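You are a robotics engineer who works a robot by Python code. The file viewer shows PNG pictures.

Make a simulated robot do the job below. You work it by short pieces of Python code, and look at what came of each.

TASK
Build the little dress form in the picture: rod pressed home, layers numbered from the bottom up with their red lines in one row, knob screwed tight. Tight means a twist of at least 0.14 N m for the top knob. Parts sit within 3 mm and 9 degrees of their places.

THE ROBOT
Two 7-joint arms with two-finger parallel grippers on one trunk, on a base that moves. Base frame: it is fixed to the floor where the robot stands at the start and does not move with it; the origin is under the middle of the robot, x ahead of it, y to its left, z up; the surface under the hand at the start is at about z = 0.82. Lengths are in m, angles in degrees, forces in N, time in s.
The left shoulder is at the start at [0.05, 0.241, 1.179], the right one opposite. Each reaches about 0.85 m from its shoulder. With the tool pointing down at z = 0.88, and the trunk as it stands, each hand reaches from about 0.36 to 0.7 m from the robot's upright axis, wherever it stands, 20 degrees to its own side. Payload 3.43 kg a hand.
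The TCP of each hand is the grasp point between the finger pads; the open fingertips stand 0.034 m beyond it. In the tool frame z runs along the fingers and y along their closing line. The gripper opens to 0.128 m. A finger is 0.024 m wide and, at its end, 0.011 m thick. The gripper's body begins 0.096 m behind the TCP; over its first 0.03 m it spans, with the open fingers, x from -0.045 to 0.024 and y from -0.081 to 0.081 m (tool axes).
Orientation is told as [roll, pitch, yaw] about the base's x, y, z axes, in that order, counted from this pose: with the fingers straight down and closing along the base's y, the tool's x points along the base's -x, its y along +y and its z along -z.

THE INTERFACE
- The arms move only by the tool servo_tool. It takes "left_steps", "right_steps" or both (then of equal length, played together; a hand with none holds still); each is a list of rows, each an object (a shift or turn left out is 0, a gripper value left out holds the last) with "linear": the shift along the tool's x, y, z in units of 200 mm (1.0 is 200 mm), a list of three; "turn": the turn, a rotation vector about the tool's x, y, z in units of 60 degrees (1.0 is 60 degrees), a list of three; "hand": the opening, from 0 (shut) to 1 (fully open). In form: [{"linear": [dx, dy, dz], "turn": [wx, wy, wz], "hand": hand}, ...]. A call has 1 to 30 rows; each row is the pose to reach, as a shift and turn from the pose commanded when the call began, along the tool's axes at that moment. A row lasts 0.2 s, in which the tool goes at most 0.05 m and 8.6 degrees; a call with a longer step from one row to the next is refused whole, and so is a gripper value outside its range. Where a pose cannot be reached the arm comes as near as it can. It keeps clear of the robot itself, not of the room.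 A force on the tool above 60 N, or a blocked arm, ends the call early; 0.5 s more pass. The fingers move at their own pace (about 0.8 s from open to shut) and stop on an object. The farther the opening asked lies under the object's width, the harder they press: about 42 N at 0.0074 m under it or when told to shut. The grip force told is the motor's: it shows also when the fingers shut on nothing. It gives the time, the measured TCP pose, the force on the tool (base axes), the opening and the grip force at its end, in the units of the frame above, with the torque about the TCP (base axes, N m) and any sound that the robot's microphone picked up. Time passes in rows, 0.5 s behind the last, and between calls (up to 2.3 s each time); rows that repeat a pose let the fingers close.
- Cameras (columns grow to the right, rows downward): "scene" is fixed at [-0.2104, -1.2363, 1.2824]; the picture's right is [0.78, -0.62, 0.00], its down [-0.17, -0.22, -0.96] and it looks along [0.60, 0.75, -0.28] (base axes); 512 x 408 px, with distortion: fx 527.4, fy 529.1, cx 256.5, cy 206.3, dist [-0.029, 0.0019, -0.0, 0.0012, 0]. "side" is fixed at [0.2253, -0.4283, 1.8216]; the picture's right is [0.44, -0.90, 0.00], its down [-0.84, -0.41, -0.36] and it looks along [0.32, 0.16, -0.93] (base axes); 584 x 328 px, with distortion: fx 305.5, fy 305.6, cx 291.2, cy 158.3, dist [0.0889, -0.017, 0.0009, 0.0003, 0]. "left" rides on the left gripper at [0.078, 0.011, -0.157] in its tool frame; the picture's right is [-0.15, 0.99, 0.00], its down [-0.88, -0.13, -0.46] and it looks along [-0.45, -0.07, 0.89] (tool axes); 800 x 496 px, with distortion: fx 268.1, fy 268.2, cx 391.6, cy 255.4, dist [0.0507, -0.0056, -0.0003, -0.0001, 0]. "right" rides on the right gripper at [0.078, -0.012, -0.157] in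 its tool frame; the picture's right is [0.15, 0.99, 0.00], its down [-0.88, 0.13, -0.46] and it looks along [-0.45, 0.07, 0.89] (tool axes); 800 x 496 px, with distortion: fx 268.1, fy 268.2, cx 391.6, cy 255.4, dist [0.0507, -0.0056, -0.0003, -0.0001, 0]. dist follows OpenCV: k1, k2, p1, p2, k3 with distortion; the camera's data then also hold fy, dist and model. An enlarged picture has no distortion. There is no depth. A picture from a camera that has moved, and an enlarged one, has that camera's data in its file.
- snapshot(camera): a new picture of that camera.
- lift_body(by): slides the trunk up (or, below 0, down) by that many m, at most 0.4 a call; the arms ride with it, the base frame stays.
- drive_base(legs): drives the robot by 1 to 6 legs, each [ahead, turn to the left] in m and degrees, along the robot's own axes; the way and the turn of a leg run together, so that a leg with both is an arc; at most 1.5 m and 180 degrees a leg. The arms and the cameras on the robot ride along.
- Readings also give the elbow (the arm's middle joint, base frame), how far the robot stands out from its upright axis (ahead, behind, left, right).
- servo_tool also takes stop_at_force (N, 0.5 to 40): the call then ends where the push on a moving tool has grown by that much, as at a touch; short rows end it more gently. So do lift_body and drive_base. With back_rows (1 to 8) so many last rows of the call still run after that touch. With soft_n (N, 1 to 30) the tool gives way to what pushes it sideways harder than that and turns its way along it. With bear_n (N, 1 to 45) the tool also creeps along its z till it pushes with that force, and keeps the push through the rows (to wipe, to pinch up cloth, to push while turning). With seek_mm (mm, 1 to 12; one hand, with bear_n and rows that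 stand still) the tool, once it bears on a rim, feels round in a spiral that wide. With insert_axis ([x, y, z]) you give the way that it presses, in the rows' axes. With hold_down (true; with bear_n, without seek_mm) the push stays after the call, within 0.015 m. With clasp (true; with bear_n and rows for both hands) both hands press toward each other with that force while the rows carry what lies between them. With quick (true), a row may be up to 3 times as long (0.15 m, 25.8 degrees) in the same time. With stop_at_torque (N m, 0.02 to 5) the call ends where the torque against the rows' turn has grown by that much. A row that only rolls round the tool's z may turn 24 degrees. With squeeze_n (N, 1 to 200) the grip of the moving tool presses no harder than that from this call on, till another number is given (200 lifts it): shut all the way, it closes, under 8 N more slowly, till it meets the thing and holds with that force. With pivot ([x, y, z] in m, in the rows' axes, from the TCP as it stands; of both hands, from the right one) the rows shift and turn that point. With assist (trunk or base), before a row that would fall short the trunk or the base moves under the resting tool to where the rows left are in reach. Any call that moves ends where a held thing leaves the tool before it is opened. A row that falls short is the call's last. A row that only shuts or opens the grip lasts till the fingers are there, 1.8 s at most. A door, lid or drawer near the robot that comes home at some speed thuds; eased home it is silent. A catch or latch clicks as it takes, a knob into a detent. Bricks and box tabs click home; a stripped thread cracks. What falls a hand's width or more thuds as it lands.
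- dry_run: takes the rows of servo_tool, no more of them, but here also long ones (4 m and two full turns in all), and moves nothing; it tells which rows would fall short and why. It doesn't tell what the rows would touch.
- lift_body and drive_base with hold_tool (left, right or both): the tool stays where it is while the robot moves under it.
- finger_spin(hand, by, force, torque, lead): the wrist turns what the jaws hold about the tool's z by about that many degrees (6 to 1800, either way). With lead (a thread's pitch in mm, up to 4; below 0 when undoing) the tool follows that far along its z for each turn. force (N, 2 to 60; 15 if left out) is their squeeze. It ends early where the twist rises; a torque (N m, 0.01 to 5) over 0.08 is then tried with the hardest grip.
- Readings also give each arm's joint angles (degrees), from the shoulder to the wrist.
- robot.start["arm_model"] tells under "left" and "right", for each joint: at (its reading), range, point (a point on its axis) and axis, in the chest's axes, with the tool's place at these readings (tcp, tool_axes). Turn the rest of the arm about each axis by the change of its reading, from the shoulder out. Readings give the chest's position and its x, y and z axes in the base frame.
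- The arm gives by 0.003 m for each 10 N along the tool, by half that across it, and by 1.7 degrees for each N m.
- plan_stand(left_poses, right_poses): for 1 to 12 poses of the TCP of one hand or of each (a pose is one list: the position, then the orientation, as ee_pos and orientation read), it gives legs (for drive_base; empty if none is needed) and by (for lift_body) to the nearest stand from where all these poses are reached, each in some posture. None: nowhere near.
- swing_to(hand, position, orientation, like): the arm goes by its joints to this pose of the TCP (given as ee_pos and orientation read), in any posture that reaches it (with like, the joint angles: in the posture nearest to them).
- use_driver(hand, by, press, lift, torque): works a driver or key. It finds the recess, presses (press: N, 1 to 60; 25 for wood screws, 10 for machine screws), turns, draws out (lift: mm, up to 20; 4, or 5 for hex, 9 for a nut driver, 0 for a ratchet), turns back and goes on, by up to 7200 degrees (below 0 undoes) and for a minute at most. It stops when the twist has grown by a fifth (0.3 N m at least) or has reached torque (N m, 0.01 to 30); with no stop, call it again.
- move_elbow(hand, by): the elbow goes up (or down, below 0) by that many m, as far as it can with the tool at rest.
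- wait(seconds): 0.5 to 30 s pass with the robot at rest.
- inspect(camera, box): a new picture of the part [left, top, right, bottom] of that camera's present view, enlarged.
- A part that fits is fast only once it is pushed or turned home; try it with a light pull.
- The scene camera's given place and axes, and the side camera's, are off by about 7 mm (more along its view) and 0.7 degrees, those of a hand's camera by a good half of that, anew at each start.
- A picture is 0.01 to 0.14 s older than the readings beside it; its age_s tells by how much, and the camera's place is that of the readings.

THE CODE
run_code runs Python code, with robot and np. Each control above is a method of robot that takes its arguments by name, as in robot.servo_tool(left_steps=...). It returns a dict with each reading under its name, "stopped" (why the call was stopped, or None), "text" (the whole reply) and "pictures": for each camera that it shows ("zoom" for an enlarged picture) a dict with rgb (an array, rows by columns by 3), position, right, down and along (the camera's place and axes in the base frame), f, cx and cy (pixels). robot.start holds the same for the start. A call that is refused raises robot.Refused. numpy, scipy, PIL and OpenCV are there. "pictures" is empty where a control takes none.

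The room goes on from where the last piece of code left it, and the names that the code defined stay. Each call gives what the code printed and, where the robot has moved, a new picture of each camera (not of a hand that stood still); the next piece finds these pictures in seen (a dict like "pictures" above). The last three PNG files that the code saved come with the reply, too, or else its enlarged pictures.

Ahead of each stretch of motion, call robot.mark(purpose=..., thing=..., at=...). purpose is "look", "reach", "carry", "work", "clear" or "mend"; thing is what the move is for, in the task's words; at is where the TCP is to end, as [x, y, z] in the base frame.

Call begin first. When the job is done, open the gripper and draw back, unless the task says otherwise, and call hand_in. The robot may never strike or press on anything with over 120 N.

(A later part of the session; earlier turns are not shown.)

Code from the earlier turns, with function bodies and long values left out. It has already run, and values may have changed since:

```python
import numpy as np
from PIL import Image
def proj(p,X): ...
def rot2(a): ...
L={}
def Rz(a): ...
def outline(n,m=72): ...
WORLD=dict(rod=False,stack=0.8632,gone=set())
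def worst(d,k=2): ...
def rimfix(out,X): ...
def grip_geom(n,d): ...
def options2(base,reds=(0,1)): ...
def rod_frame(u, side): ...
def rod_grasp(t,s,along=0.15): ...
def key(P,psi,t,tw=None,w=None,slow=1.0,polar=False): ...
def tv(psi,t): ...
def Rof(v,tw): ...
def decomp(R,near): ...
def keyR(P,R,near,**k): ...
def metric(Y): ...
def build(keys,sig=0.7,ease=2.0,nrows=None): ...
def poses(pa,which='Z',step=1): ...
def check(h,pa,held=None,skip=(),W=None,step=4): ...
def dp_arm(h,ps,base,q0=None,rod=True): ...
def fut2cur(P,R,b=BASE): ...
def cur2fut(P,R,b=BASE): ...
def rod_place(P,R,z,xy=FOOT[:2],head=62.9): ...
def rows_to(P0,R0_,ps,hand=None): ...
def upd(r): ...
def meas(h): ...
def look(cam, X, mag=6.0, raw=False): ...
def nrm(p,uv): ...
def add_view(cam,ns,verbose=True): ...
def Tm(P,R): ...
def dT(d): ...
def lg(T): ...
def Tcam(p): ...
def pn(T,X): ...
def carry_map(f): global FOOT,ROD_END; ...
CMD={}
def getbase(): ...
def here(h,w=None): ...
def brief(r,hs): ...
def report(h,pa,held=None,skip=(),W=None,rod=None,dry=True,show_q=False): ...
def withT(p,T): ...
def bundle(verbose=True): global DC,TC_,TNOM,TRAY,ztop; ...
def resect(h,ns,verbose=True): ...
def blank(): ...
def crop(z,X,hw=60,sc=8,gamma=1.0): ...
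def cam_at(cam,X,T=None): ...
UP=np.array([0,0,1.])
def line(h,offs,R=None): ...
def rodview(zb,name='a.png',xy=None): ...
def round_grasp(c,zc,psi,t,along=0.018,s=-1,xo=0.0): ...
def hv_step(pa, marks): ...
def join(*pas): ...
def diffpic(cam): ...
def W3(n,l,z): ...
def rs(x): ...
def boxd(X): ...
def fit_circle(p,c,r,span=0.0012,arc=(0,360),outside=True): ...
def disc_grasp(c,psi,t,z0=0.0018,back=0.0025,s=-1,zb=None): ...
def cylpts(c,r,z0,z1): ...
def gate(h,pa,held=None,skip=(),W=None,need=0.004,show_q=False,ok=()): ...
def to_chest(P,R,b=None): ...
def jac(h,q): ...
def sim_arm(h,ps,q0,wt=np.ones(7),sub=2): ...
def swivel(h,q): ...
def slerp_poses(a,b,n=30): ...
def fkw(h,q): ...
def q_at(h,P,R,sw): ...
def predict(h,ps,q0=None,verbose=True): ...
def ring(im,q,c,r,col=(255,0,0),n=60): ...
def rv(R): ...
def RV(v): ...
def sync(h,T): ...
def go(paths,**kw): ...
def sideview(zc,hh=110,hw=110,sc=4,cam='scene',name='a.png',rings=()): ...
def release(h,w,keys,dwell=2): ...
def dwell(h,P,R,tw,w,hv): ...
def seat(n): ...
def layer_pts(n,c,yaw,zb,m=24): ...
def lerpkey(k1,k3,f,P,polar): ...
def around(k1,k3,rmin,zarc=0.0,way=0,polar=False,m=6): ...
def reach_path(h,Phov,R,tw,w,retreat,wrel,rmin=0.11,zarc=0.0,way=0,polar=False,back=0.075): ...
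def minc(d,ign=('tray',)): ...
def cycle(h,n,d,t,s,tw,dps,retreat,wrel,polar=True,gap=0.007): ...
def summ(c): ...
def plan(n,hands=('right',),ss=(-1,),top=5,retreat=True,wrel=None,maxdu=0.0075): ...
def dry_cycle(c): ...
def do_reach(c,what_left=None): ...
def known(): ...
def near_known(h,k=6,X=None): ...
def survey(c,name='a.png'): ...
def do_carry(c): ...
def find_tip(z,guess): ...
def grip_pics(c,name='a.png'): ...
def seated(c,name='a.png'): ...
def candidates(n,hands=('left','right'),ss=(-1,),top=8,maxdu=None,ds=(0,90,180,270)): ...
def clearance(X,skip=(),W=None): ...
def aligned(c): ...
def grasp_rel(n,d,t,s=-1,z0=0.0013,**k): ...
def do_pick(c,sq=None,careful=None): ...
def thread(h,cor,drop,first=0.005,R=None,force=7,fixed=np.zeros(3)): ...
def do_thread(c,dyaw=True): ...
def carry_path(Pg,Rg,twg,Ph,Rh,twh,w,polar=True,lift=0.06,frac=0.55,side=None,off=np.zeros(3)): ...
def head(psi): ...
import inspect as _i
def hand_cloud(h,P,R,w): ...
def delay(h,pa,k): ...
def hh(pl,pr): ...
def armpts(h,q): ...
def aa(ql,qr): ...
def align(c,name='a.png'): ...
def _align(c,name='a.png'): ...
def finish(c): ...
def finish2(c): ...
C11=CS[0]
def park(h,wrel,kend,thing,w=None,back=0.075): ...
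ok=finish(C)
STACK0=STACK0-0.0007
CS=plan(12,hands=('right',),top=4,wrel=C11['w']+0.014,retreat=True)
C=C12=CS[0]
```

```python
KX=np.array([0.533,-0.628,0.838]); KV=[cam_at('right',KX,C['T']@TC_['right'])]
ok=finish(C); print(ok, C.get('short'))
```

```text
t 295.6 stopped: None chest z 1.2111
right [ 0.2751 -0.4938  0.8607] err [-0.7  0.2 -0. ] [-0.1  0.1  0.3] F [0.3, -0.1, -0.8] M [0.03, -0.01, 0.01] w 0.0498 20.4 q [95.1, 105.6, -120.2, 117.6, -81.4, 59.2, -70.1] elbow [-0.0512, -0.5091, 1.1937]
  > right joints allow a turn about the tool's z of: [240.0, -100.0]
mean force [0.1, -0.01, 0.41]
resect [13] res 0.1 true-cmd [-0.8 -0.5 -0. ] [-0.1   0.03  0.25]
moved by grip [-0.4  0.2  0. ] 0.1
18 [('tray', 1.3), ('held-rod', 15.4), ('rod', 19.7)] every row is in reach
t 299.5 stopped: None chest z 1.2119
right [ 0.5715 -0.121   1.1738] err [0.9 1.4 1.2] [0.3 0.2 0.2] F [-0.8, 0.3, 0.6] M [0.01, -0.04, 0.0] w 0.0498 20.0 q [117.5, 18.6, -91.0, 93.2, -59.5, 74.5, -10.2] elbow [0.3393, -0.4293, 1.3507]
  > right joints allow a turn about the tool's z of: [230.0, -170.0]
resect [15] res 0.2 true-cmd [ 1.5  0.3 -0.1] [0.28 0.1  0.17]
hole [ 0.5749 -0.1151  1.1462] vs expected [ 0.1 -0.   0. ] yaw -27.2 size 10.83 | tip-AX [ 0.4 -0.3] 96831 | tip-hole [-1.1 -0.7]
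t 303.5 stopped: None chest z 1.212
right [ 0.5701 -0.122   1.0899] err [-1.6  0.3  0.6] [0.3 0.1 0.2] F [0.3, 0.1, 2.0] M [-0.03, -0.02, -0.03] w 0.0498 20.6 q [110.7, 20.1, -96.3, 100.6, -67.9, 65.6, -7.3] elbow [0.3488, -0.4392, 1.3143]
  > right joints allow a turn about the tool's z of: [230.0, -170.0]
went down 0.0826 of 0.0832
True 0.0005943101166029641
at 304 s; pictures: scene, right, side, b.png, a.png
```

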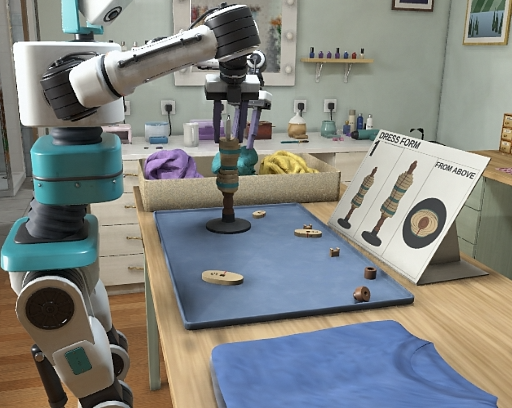

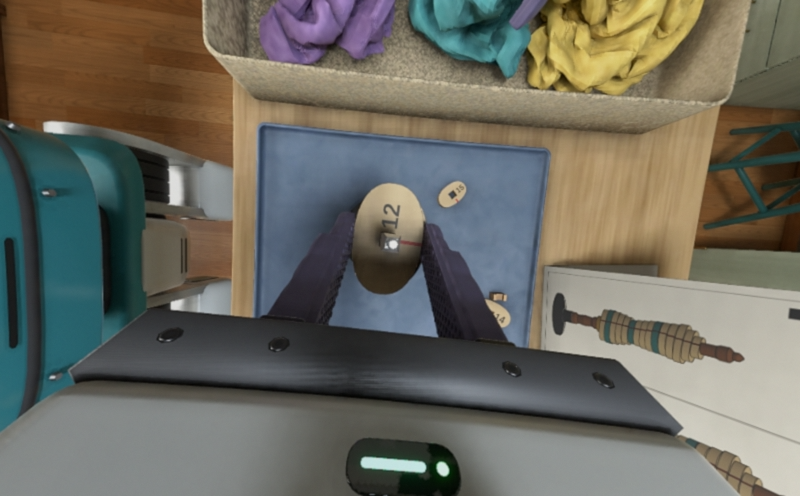

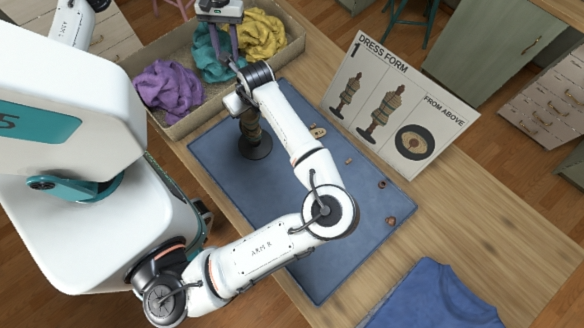

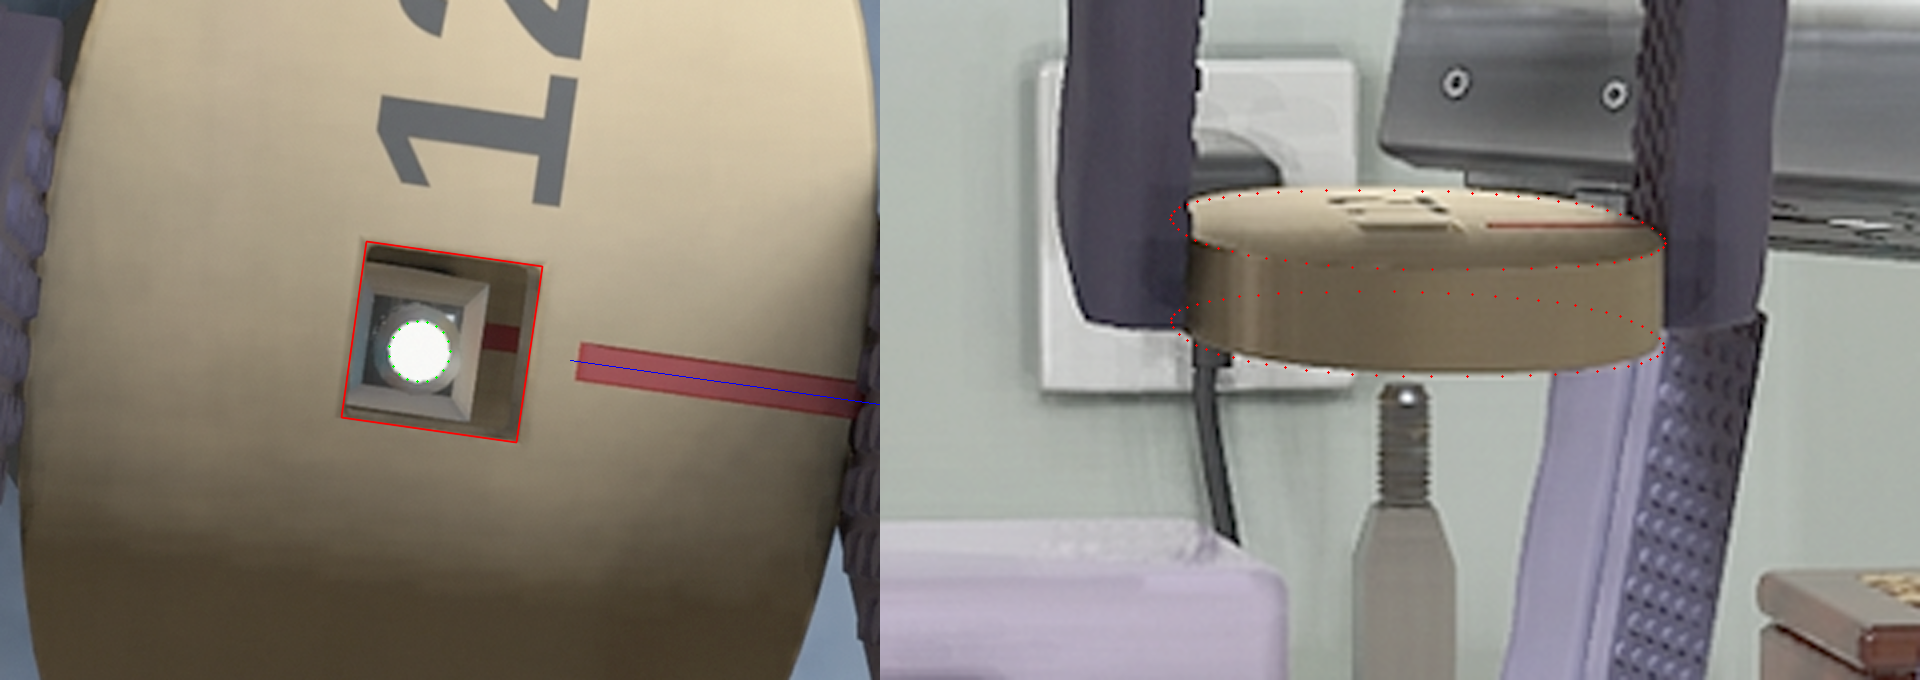

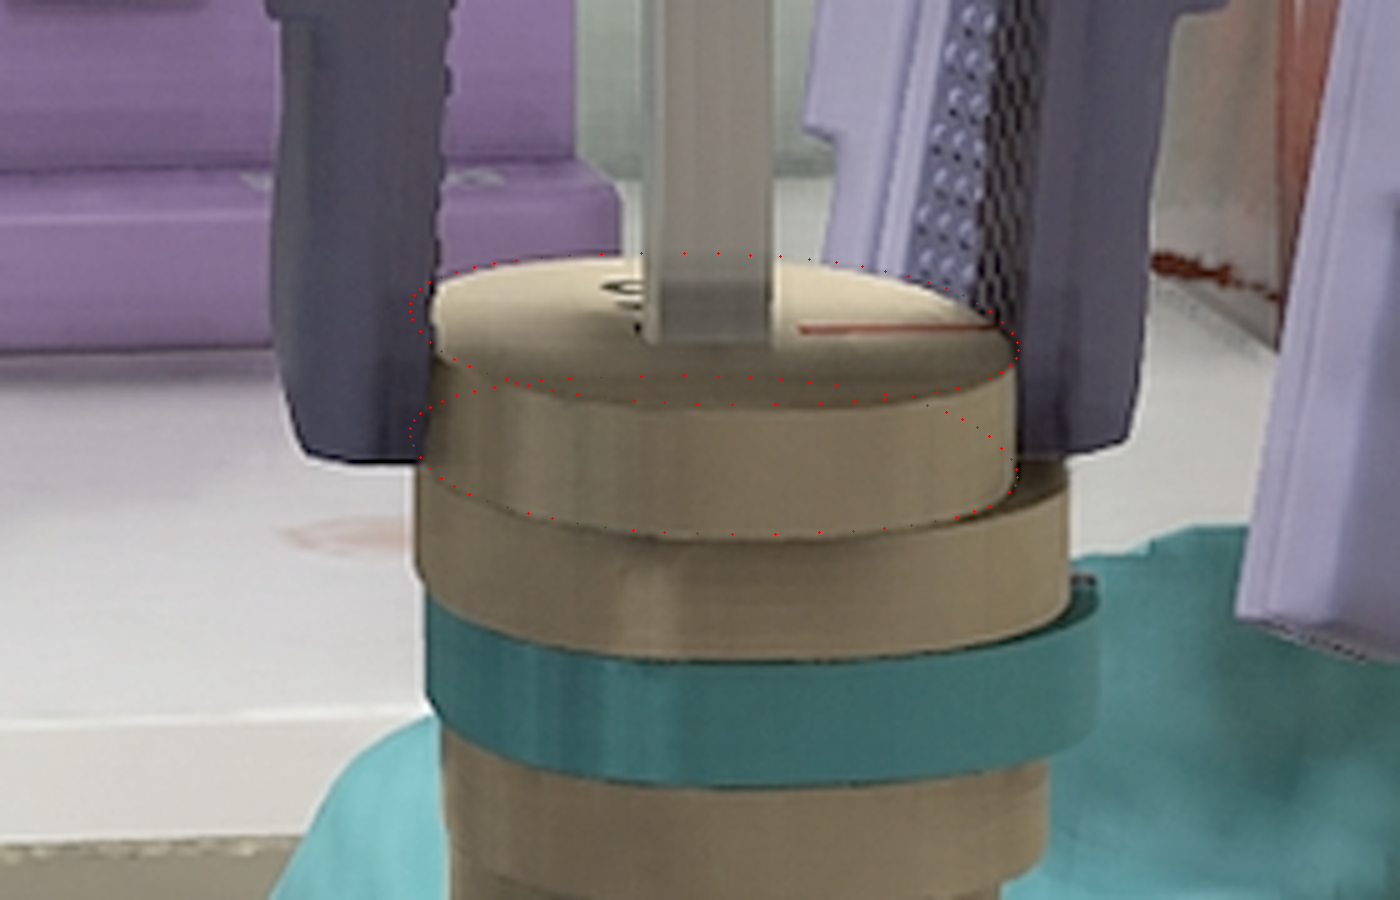

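```python
WORLD['stack']=seat(13)
CS=plan(13,hands=('right',),top=3,wrel=C12['w']+0.014,retreat=True)
for i,c in enumerate(CS): print(i,dry_cycle(c),worst(check('right',c['a'],W=WORLD,step=4),3))
```

```text
0 27.8 right d90 t15 s-1 tw-55 dps-62 pol1 rows 15+16 | reach m24 j4 clr 8 rod 0.202| fing 65.6 | carry m22 j4 rod 0.209 [('held-rod', 14.0), ('rod', 14.9)]| down [('rod', 19.5)] sw 108 q [115, 14, -97, 95, -65, 72, -7]
1 26.7 right d90 t22 s-1 tw-55 dps-62 pol1 rows 15+16 | reach m27 j4 clr 8 rod 0.202| fing 66.4 | carry m27 j4 rod 0.212 [('held-rod', 14.0), ('rod', 15.0)]| down [('rod', 19.5)] sw 107 q [114, 20, -98, 100, -65, 65, -8]
2 11.5 right d0 t8 s-1 tw-145 dps-62 pol1 rows 15+16 | reach m9 j4 clr 8 rod 0.202| fing 44.5 | carry m7 j4 rod 0.207 [('held-rod', 14.0), ('rod', 18.3)]| down [('rod', 44.0)] sw 121 q [122, 2, -103, 89, -65, 80, 87]
3 11.5 right d0 t8 s-1 tw-145 dps-62 pol0 rows 15+16 | reach m9 j4 clr 8 rod 0.202| fing 44.5 | carry m8 j4 rod 0.207 [('held-rod', 14.0), ('rod', 18.2)]| down [('rod', 44.0)] sw 121 q [122, 2, -103, 89, -65, 80, 87]
0 every row is in reach [('stack', 3.0), (13, 21.4), ('rod', 24.5)]
1 every row is in reach [('stack', 3.0), (13, 21.4), ('rod', 24.5)]
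2 every row is in reach [('stack', 3.0), (13, 21.7), ('rod', 24.5)]
3 every row is in reach [('stack', 3.0), (13, 21.7), ('rod', 24.5)]
at 304 s; pictures: scene, side
```

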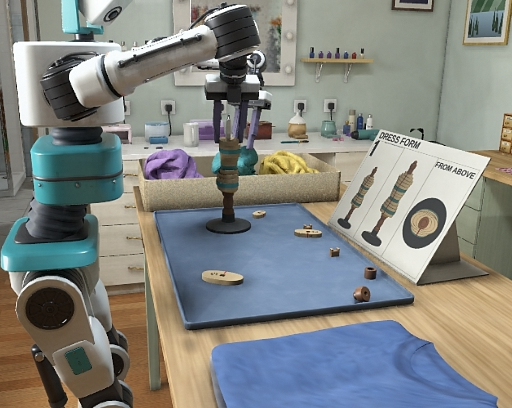

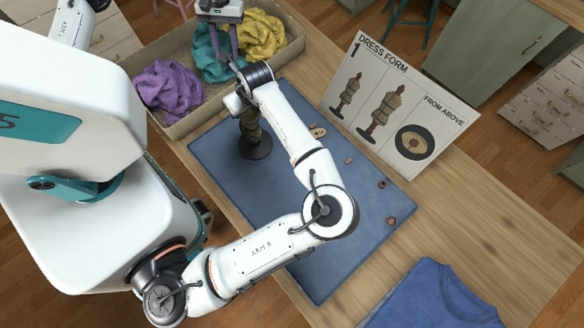

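```python
C=C13=CS[1]; r=do_reach(C); survey(C); KV.append(cam_at('right',KX,C['T']@TC_['right']))
```

```text
t 307.5 stopped: None chest z 1.2123
right [ 0.3608 -0.3988  0.8917] err [-3.6  1.6  1. ] [-0.1  0.1  0.2] F [0.1, 0.4, 0.3] M [0.04, 0.01, -0.01] w 0.058 0.2 q [87.5, 68.1, -106.3, 111.9, -76.2, 79.0, -107.7] elbow [0.1432, -0.5674, 1.2006]
  > right joints allow a turn about the tool's z of: [280.0, -60.0]
resect [13] res 0.2 true-cmd [-2.8  1.   1.4] [-0.04  0.06  0.18]
layer 13 offset [-0.  0.  0.] dyaw 0.66 size 10.85 width 0.058 wanted 0.058
at 308 s; pictures: scene, right, side, a.png
```

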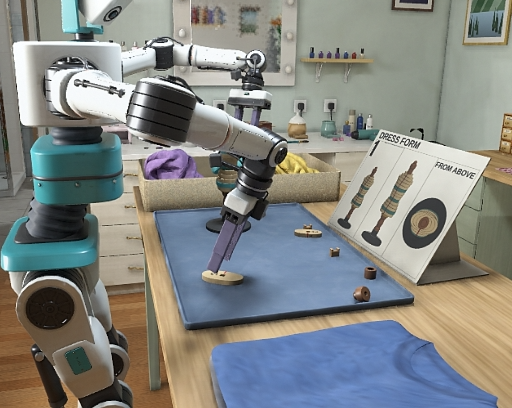

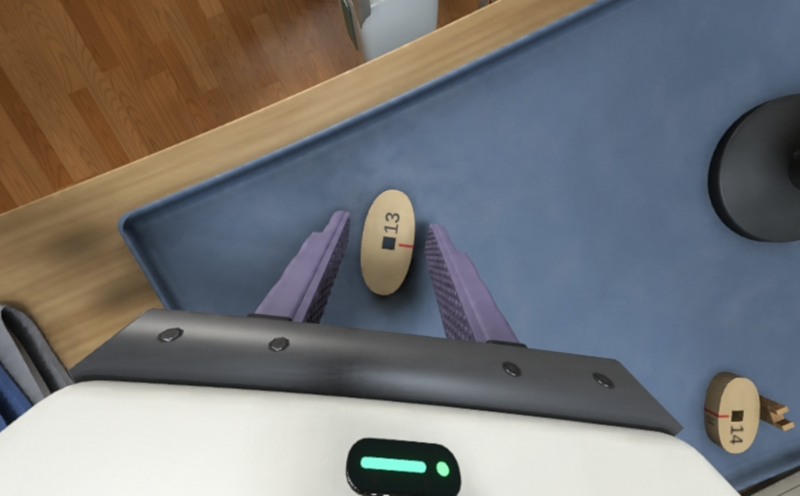

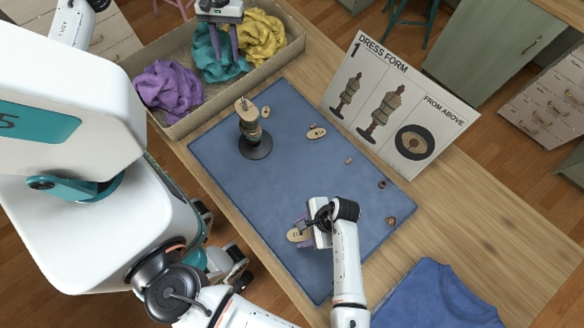

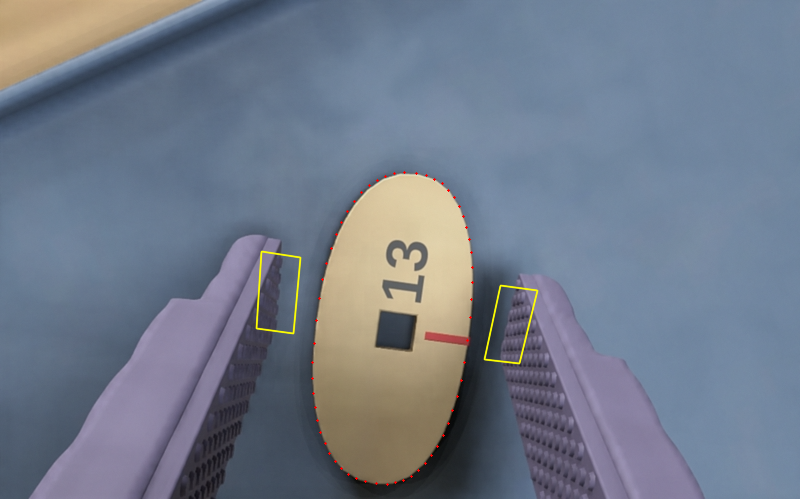

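```python
CMD['right']=(0.5*(CMD['right'][0]+C['Pg']+0.03*UP),CMD['right'][1])
ok=finish(C); print(ok, C.get('short'))
```

```text
t 310.3 stopped: None chest z 1.2124
right [ 0.3646 -0.4006  0.862 ] err [ 0.2 -0.2  1.3] [0.  0.  0.1] F [-0.2, 0.8, 3.3] M [-0.03, 0.04, 0.03] w 0.0432 20.2 q [83.5, 66.2, -107.2, 108.8, -78.2, 75.2, -109.4] elbow [0.1502, -0.5632, 1.1904]
  > right joints allow a turn about the tool's z of: [280.0, -60.0]
mean force [-0.24, -0.27, 3.04]
resect [] res  true-cmd [-0.  -0.7  0.8] [ 0.07 -0.01  0.03]
moved by grip [-0.4  0.   0. ] -0.7
16 [('tray', 2.1), ('held-rod', 14.3), ('rod', 15.5)] every row is in reach
t 313.8 stopped: None chest z 1.2109
right [ 0.5689 -0.1203  1.173 ] err [-0.2  1.4 -0.4] [0.1 0.  0. ] F [0.8, -0.4, 0.0] M [0.0, 0.0, -0.02] w 0.0432 20.0 q [119.8, 18.7, -93.4, 94.0, -57.7, 72.5, -10.3] elbow [0.3336, -0.4284, 1.3581]
  > right joints allow a turn about the tool's z of: [230.0, -170.0]
resect [15] res 0.3 true-cmd [ 0.2  0.9 -1.4] [ 0.   -0.13  0.03]
hole [ 0.5735 -0.1148  1.1449] vs expected [-0.2 -0.1  0. ] yaw -27.2 size 10.99 | tip-AX [ 0.  -0.5] 92238 | tip-hole [-0.1 -1.2]
t 317.4 stopped: None chest z 1.2101
right [ 0.5691 -0.121   1.1017] err [-0.2  0.2  0.6] [0.1 0.  0.1] F [-0.3, 0.0, -0.2] M [-0.02, 0.01, 0.0] w 0.0432 20.6 q [115.1, 19.8, -98.9, 100.3, -63.8, 64.1, -8.3] elbow [0.3427, -0.4372, 1.3344]
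  > right joints allow a turn about the tool's z of: [230.0, -170.0]
went down 0.0703 of 0.0709
True 0.0005930461263800313
at 317 s; pictures: scene, right, side, b.png, a.png
```

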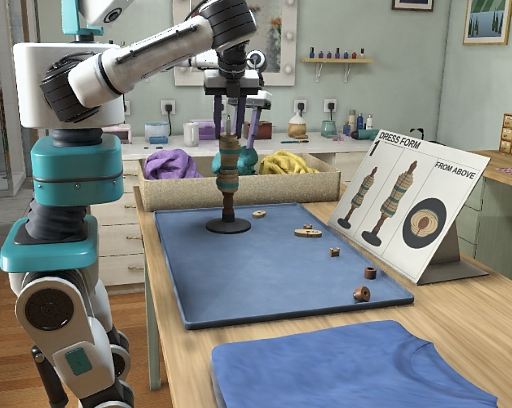

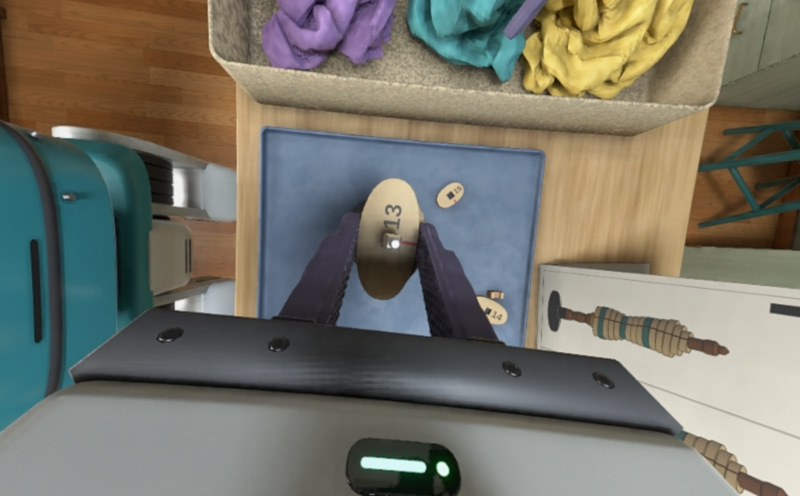

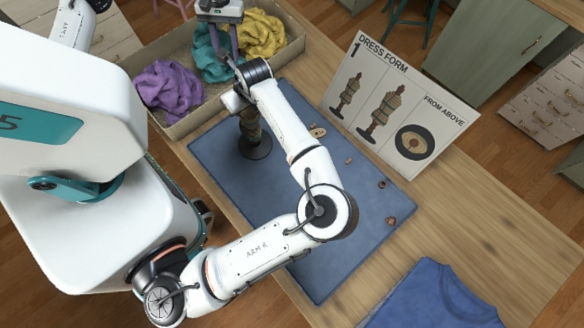

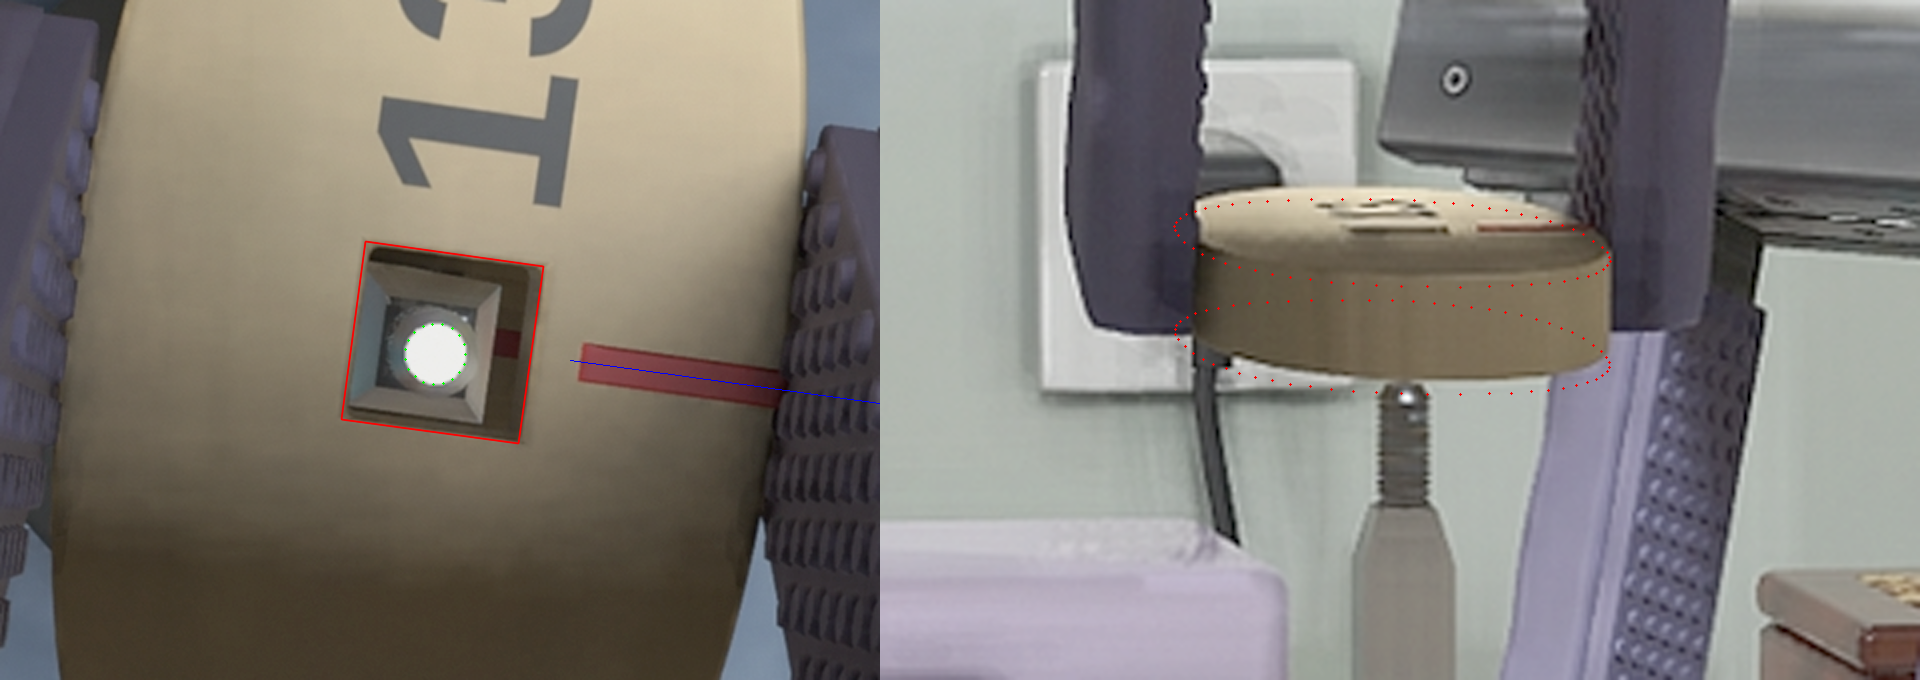

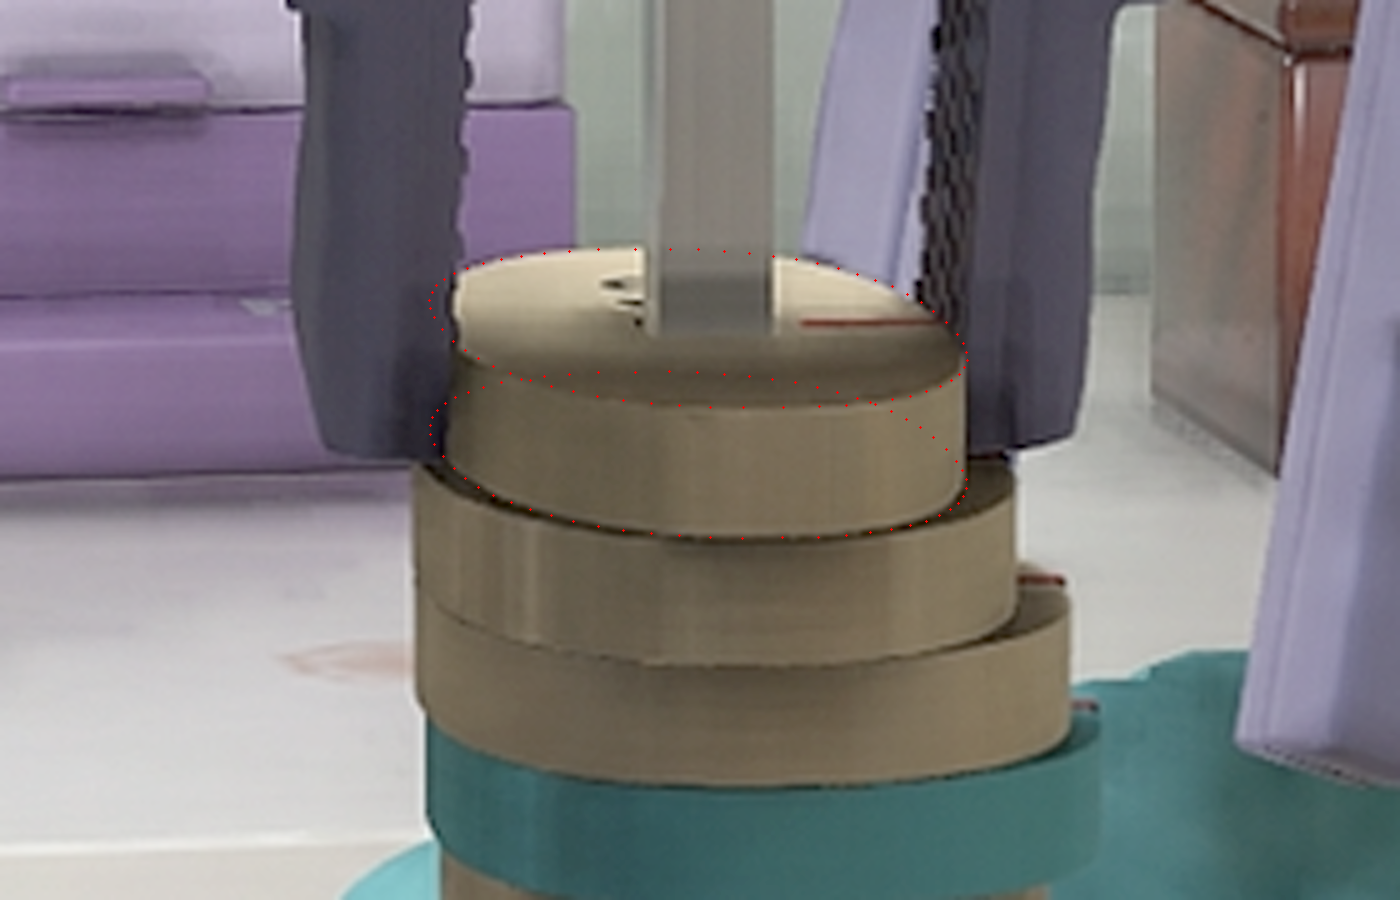

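```python
WORLD['stack']=seat(14)
for n in (7,8,10,4,14,15): print(n,np.round(grip_geom(n,0),4),np.round(grip_geom(n,90),4))
CS=plan(14,hands=('right',),top=5,wrel=C13['w']+0.014,retreat=True)
for i,c in enumerate(CS): print(i,dry_cycle(c),worst(check('right',c['a'],W=WORLD,step=4),3))
X=L[14]['c']; q=crop(cam_at('left',X,Tm(*meas('left'))@TC_['left']),X,(200,150),2,1.0); Image.fromarray(q['rgb']).save('a.png')
```

```text
7 [ 0.064  0.     0.    -0.   ] [ 0.044 -0.001  0.     0.   ]
8 [ 0.068  0.     0.    -0.   ] [ 0.047  -0.0015  0.      0.    ]
10 [ 0.074  0.     0.    -0.   ] [ 0.058 -0.005  0.     0.   ]
4 [ 0.078  0.     0.    -0.   ] [0.052 0.001 0.    0.   ]
14 [ 0.072  0.     0.    -0.   ] [0.037  0.0015 0.     0.    ]
15 [ 0.048  0.     0.    -0.   ] [0.03  0.001 0.    0.   ]
0 16.4 right d180 t8 s-1 tw-137 dps110 pol1 rows 14+19 | reach m32 j2 clr 9 rod 0.211| fing 14.3 | carry m10 j6 rod 0.216 [('held-cradle1', 0.1), ('held-rod', 10.3)]| down [('rod', 35.0)] sw 104 q [111, 1, -92, 74, -62, 96, -101]
1 16.4 right d180 t8 s-1 tw-137 dps110 pol0 rows 14+19 | reach m32 j2 clr 9 rod 0.211| fing 14.3 | carry m10 j6 rod 0.216 [('held-cradle1', 0.1), ('held-rod', 10.3)]| down [('rod', 35.0)] sw 104 q [111, 1, -92, 74, -62, 95, -101]
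2 10.9 right d180 t15 s-1 tw-137 dps110 pol1 rows 14+19 | reach m36 j3 clr 9 rod 0.212| fing 12.4 | carry m5 j6 rod 0.214 [('held-cradle1', 0.1), ('held-rod', 10.3)]| down [('rod', 35.0)] sw 101 q [108, -1, -91, 67, -59, 100, -105]
3 10.9 right d180 t15 s-1 tw-137 dps110 pol0 rows 14+19 | reach m36 j3 clr 9 rod 0.212| fing 12.4 | carry m6 j6 rod 0.214 [('held-cradle1', 0.1), ('held-rod', 10.3)]| down [('rod', 35.0)] sw 101 q [108, -1, -91, 67, -58, 100, -105]
0 every row is in reach [('stack', 2.1), ('rod', 20.4), (14, 21.9)]
1 every row is in reach [('stack', 2.1), ('rod', 20.4), (14, 21.9)]
2 every row is in reach [('stack', 2.1), ('rod', 20.4), (14, 21.3)]
3 every row is in reach [('stack', 2.1), ('rod', 20.4), (14, 21.3)]
at 317 s; pictures: scene, side, a.png
```

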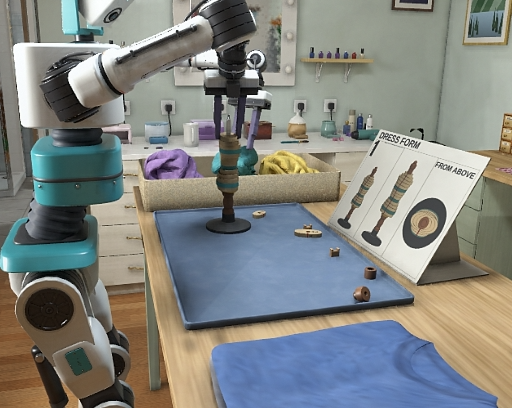

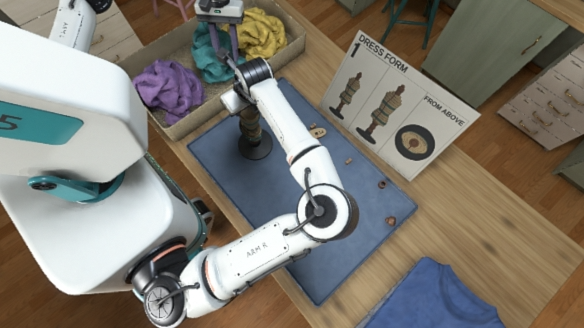

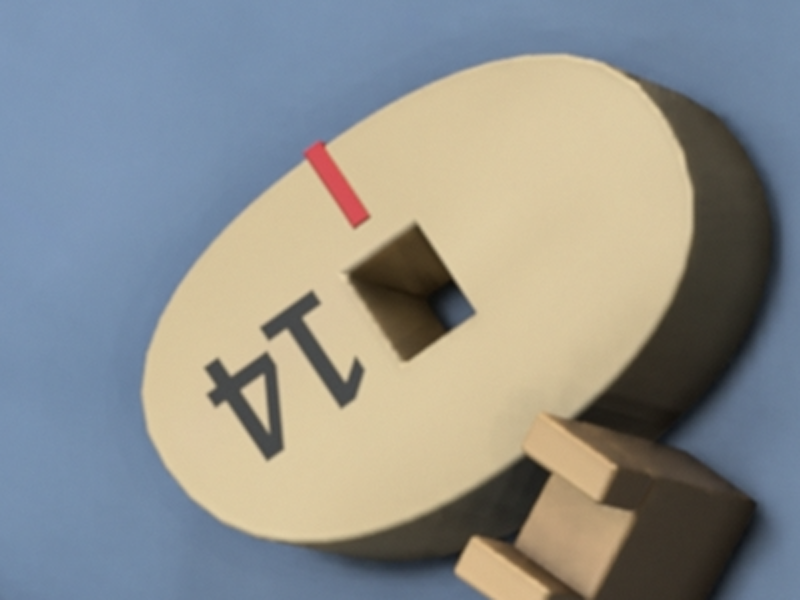

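```python
C=C14=CS[0]; C['sq']=11; C['ckw']=dict(off=0.02*head(L[14]['yaw']),lift=0.07)
r=do_reach(C); survey(C); KV.append(cam_at('right',KX,C['T']@TC_['right']))
```

```text
t 321.1 stopped: None chest z 1.2104
right [ 0.7005 -0.2953  0.8909] err [-1.   0.4  0.8] [ 0.  -0.   0.3] F [-0.1, -0.4, 0.5] M [0.02, -0.01, 0.03] w 0.0862 0.0 q [91.1, 8.9, -112.4, 53.7, -72.1, 65.6, -24.3] elbow [0.399, -0.3988, 1.2086]
  > right joints allow a turn about the tool's z of: [200.0, -150.0]
resect [14] res 0.2 true-cmd [-0.  -0.1  1. ] [ 0.01 -0.01  0.24]
layer 14 offset [-0.  0.  0.] dyaw 1.08 size 10.47 width 0.0862 wanted 0.086
at 321 s; pictures: scene, right, side, a.png
```

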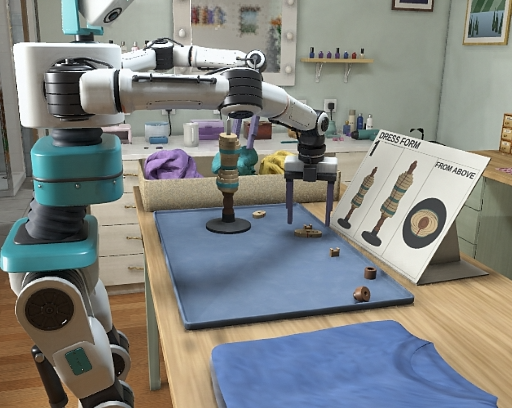

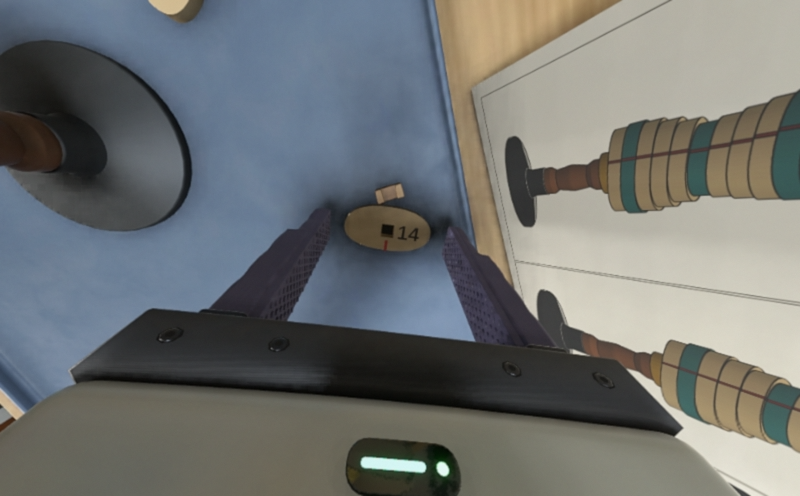

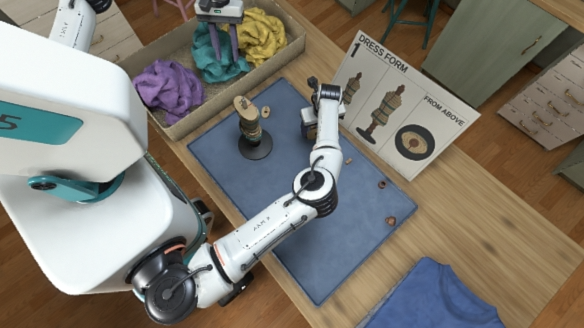

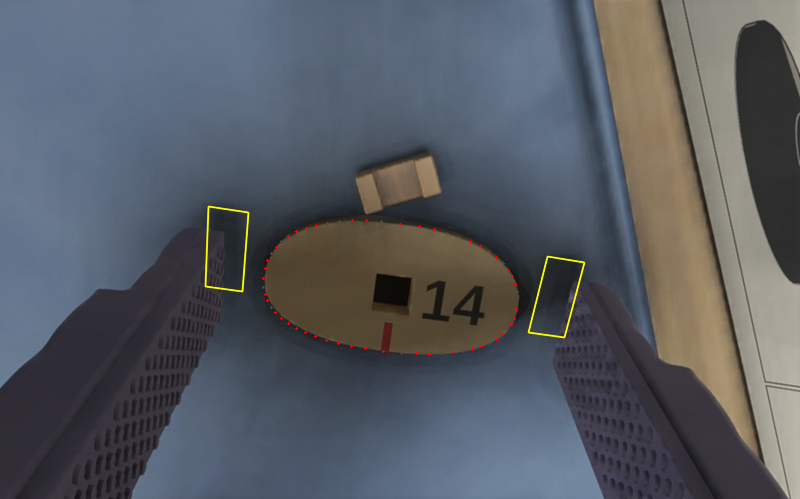

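```python
from scipy.ndimage import map_coordinates, gaussian_filter
def fit_outline(p,n,c,yaw,z=None,rng=0.0012):
    z=c[2] if z is None else z; g=gaussian_filter(p['rgb'].astype(float),(1,1,0)); o=outline(n,180)
    tt=np.roll(o,-1,0)-np.roll(o,1,0); nn=np.c_[tt[:,1],-tt[:,0]]; nn/=np.linalg.norm(nn,axis=1)[:,None]; nn*=np.sign((nn*o).sum(1))[:,None]
    Rr=rot2(np.radians(yaw)); O=o@Rr.T; N=nn@Rr.T; ss=np.linspace(-rng,rng,49)
    X=c[:2]+O[:,None]+ss[None,:,None]*N[:,None]; uv=proj(p,np.c_[X.reshape(-1,2),np.full(X.size//2,z)])
    v=np.stack([map_coordinates(g[...,k],[uv[:,1],uv[:,0]],order=1) for k in range(3)],-1).reshape(len(o),-1,3)
    e=-np.gradient(v[...,0],axis=1); k=e.argmax(1); d=ss[k]; w=e.max(1)>0.25*np.median(e.max(1))
    A=np.c_[N,(np.c_[-O[:,1],O[:,0]]*N).sum(1),np.ones(len(o))]
    for it in range(4):
        x=np.linalg.lstsq(A[w],d[w],rcond=None)[0]; rr=d-A@x; w=np.abs(rr)<max(2*rr[w].std(),0.0001)
    return c[:2]+x[:2],yaw+np.degrees(x[2]),x[3],rr[w].std(),w.sum()
p=withT(robot.inspect(camera='right',box=[320,180,453,280])['pictures']['zoom'],C['T']@TC_['right'])
print(fit_outline(p,14,L[14]['c'],L[14]['yaw']),L[14]['c'],L[14]['yaw'])
p=cam_at('left',L[14]['c'],resect('left',[14,15])@TC_['left'])
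print(fit_outline(p,14,L[14]['c'],L[14]['yaw']))
p=cam_at('left',L[15]['c'],resect('left',[15])@TC_['left'])
print(fit_outline(p,15,L[15]['c'],L[15]['yaw']),L[15]['c'],L[15]['yaw'])
```

```text
(array([ 0.70217441, -0.29545859]), np.float64(-136.48288529415044), np.float64(-0.00010554037255676575), np.float64(9.574200306279816e-05), np.int64(159)) [ 0.70194959 -0.29534871  0.83436891] -137.07225279001898
resect [14, 15] res 0.8 true-cmd [-0.1  0.4 -0.2] [-0.03 -0.06  0.07]
(array([ 0.70178252, -0.29497219]), np.float64(-136.52271477428326), np.float64(-0.00020852909540788097), np.float64(6.001020170739719e-05), np.int64(129))
resect [15] res 0.1 true-cmd [-0.3  0.2 -0.5] [ 0.02 -0.05  0.19]
(array([ 0.7014921 , -0.09070559]), np.float64(-70.30850472076823), np.float64(-0.00014088080528999795), np.float64(5.29762547344889e-05), np.int64(160)) [ 0.70148586 -0.09074922  0.83436891] -68.50447632336942
at 321 s; pictures: 1009_zoom.png, 1011_zoom.png, 1013_zoom.png
```

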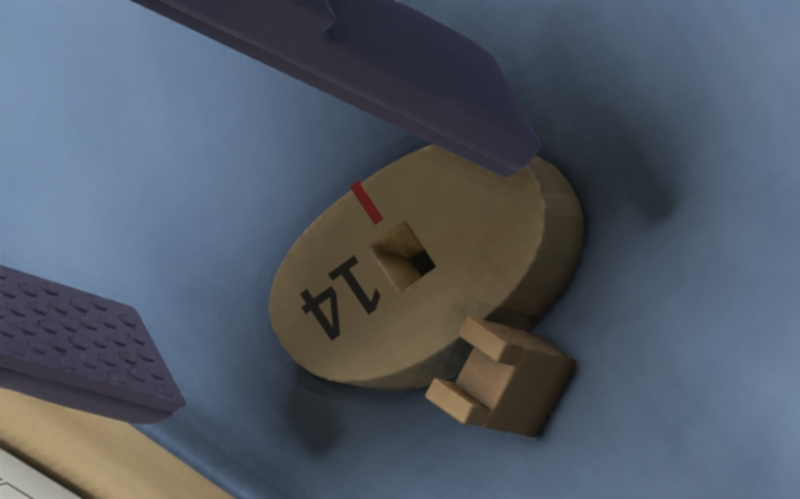

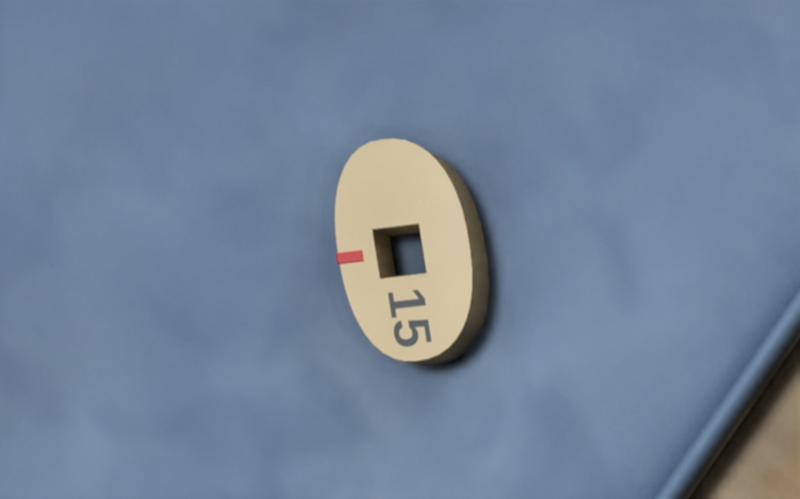

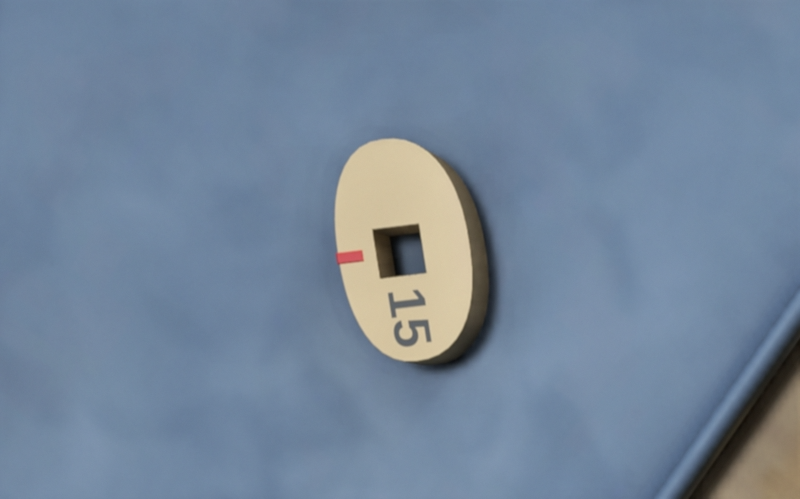

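```python
L[14]['yaw']=-136.5; L[15]['yaw']=-70.3; C['seen']=(C['seen'][0],-136.5,C['seen'][2])
C['Rg']=Rz(0.33)@C['Rg']; C['tw']+=0.33; C['dps']-=0.57
ok=finish(C); print(ok, C.get('short'))
```

```text
t 324.3 stopped: None chest z 1.2104
right [ 0.7004 -0.2957  0.8613] err [-1.1  0.   1.2] [ 0.1 -0.1 -0.2] F [-0.1, 0.6, 2.7] M [0.0, 0.01, -0.01] w 0.0709 10.6 q [87.6, 7.7, -112.9, 50.9, -73.1, 63.3, -25.5] elbow [0.4018, -0.3914, 1.189]
  > right joints allow a turn about the tool's z of: [210.0, -140.0]
mean force [0.07, 0.18, 2.59]
resect [] res  true-cmd [-1.4 -0.3  0.4] [ 0.07 -0.12 -0.21]
moved by grip [-2.1 -0.6  0. ] -0.1
19 [('held-cradle1', 1.1), ('tray', 1.7), ('held-rod', 9.6)] every row is in reach
t 328.4 stopped: None chest z 1.21
right [ 0.5753 -0.1154  1.1718] err [ 2.  -0.2 -0.6] [-0.   0.1 -0.3] F [-0.5, -0.1, -0.6] M [0.0, 0.03, 0.0] w 0.0709 10.8 q [115.1, -1.1, -88.5, 66.7, -59.0, 102.3, -102.8] elbow [0.3939, -0.336, 1.3419]
  > right joints allow a turn about the tool's z of: [280.0, -70.0]
resect [] res  true-cmd [ 2.2 -0.3 -1. ] [ 0.04  0.02 -0.26]
hole [ 0.5754 -0.1158  1.1453] vs expected [-0.1  0.   0. ] yaw -26.6 size 10.52 | tip-AX [ 0.7 -0.4] 24412 | tip-hole [-1.3 -0.2]
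t 331.6 stopped: None chest z 1.21
right [ 0.5749 -0.115   1.1114] err [-0.1  0.6  0.3] [-0.1  0.1  0.3] F [-0.9, -1.7, 2.5] M [0.01, 0.03, 0.01] w 0.0709 10.1 q [109.6, 0.7, -91.3, 73.3, -62.8, 96.3, -101.1] elbow [0.3989, -0.3474, 1.3144]
  > right joints allow a turn about the tool's z of: [270.0, -70.0]
went down 0.0601 of 0.0603
True 0.00027200199531587227
at 332 s; pictures: scene, right, side, b.png, a.png
```

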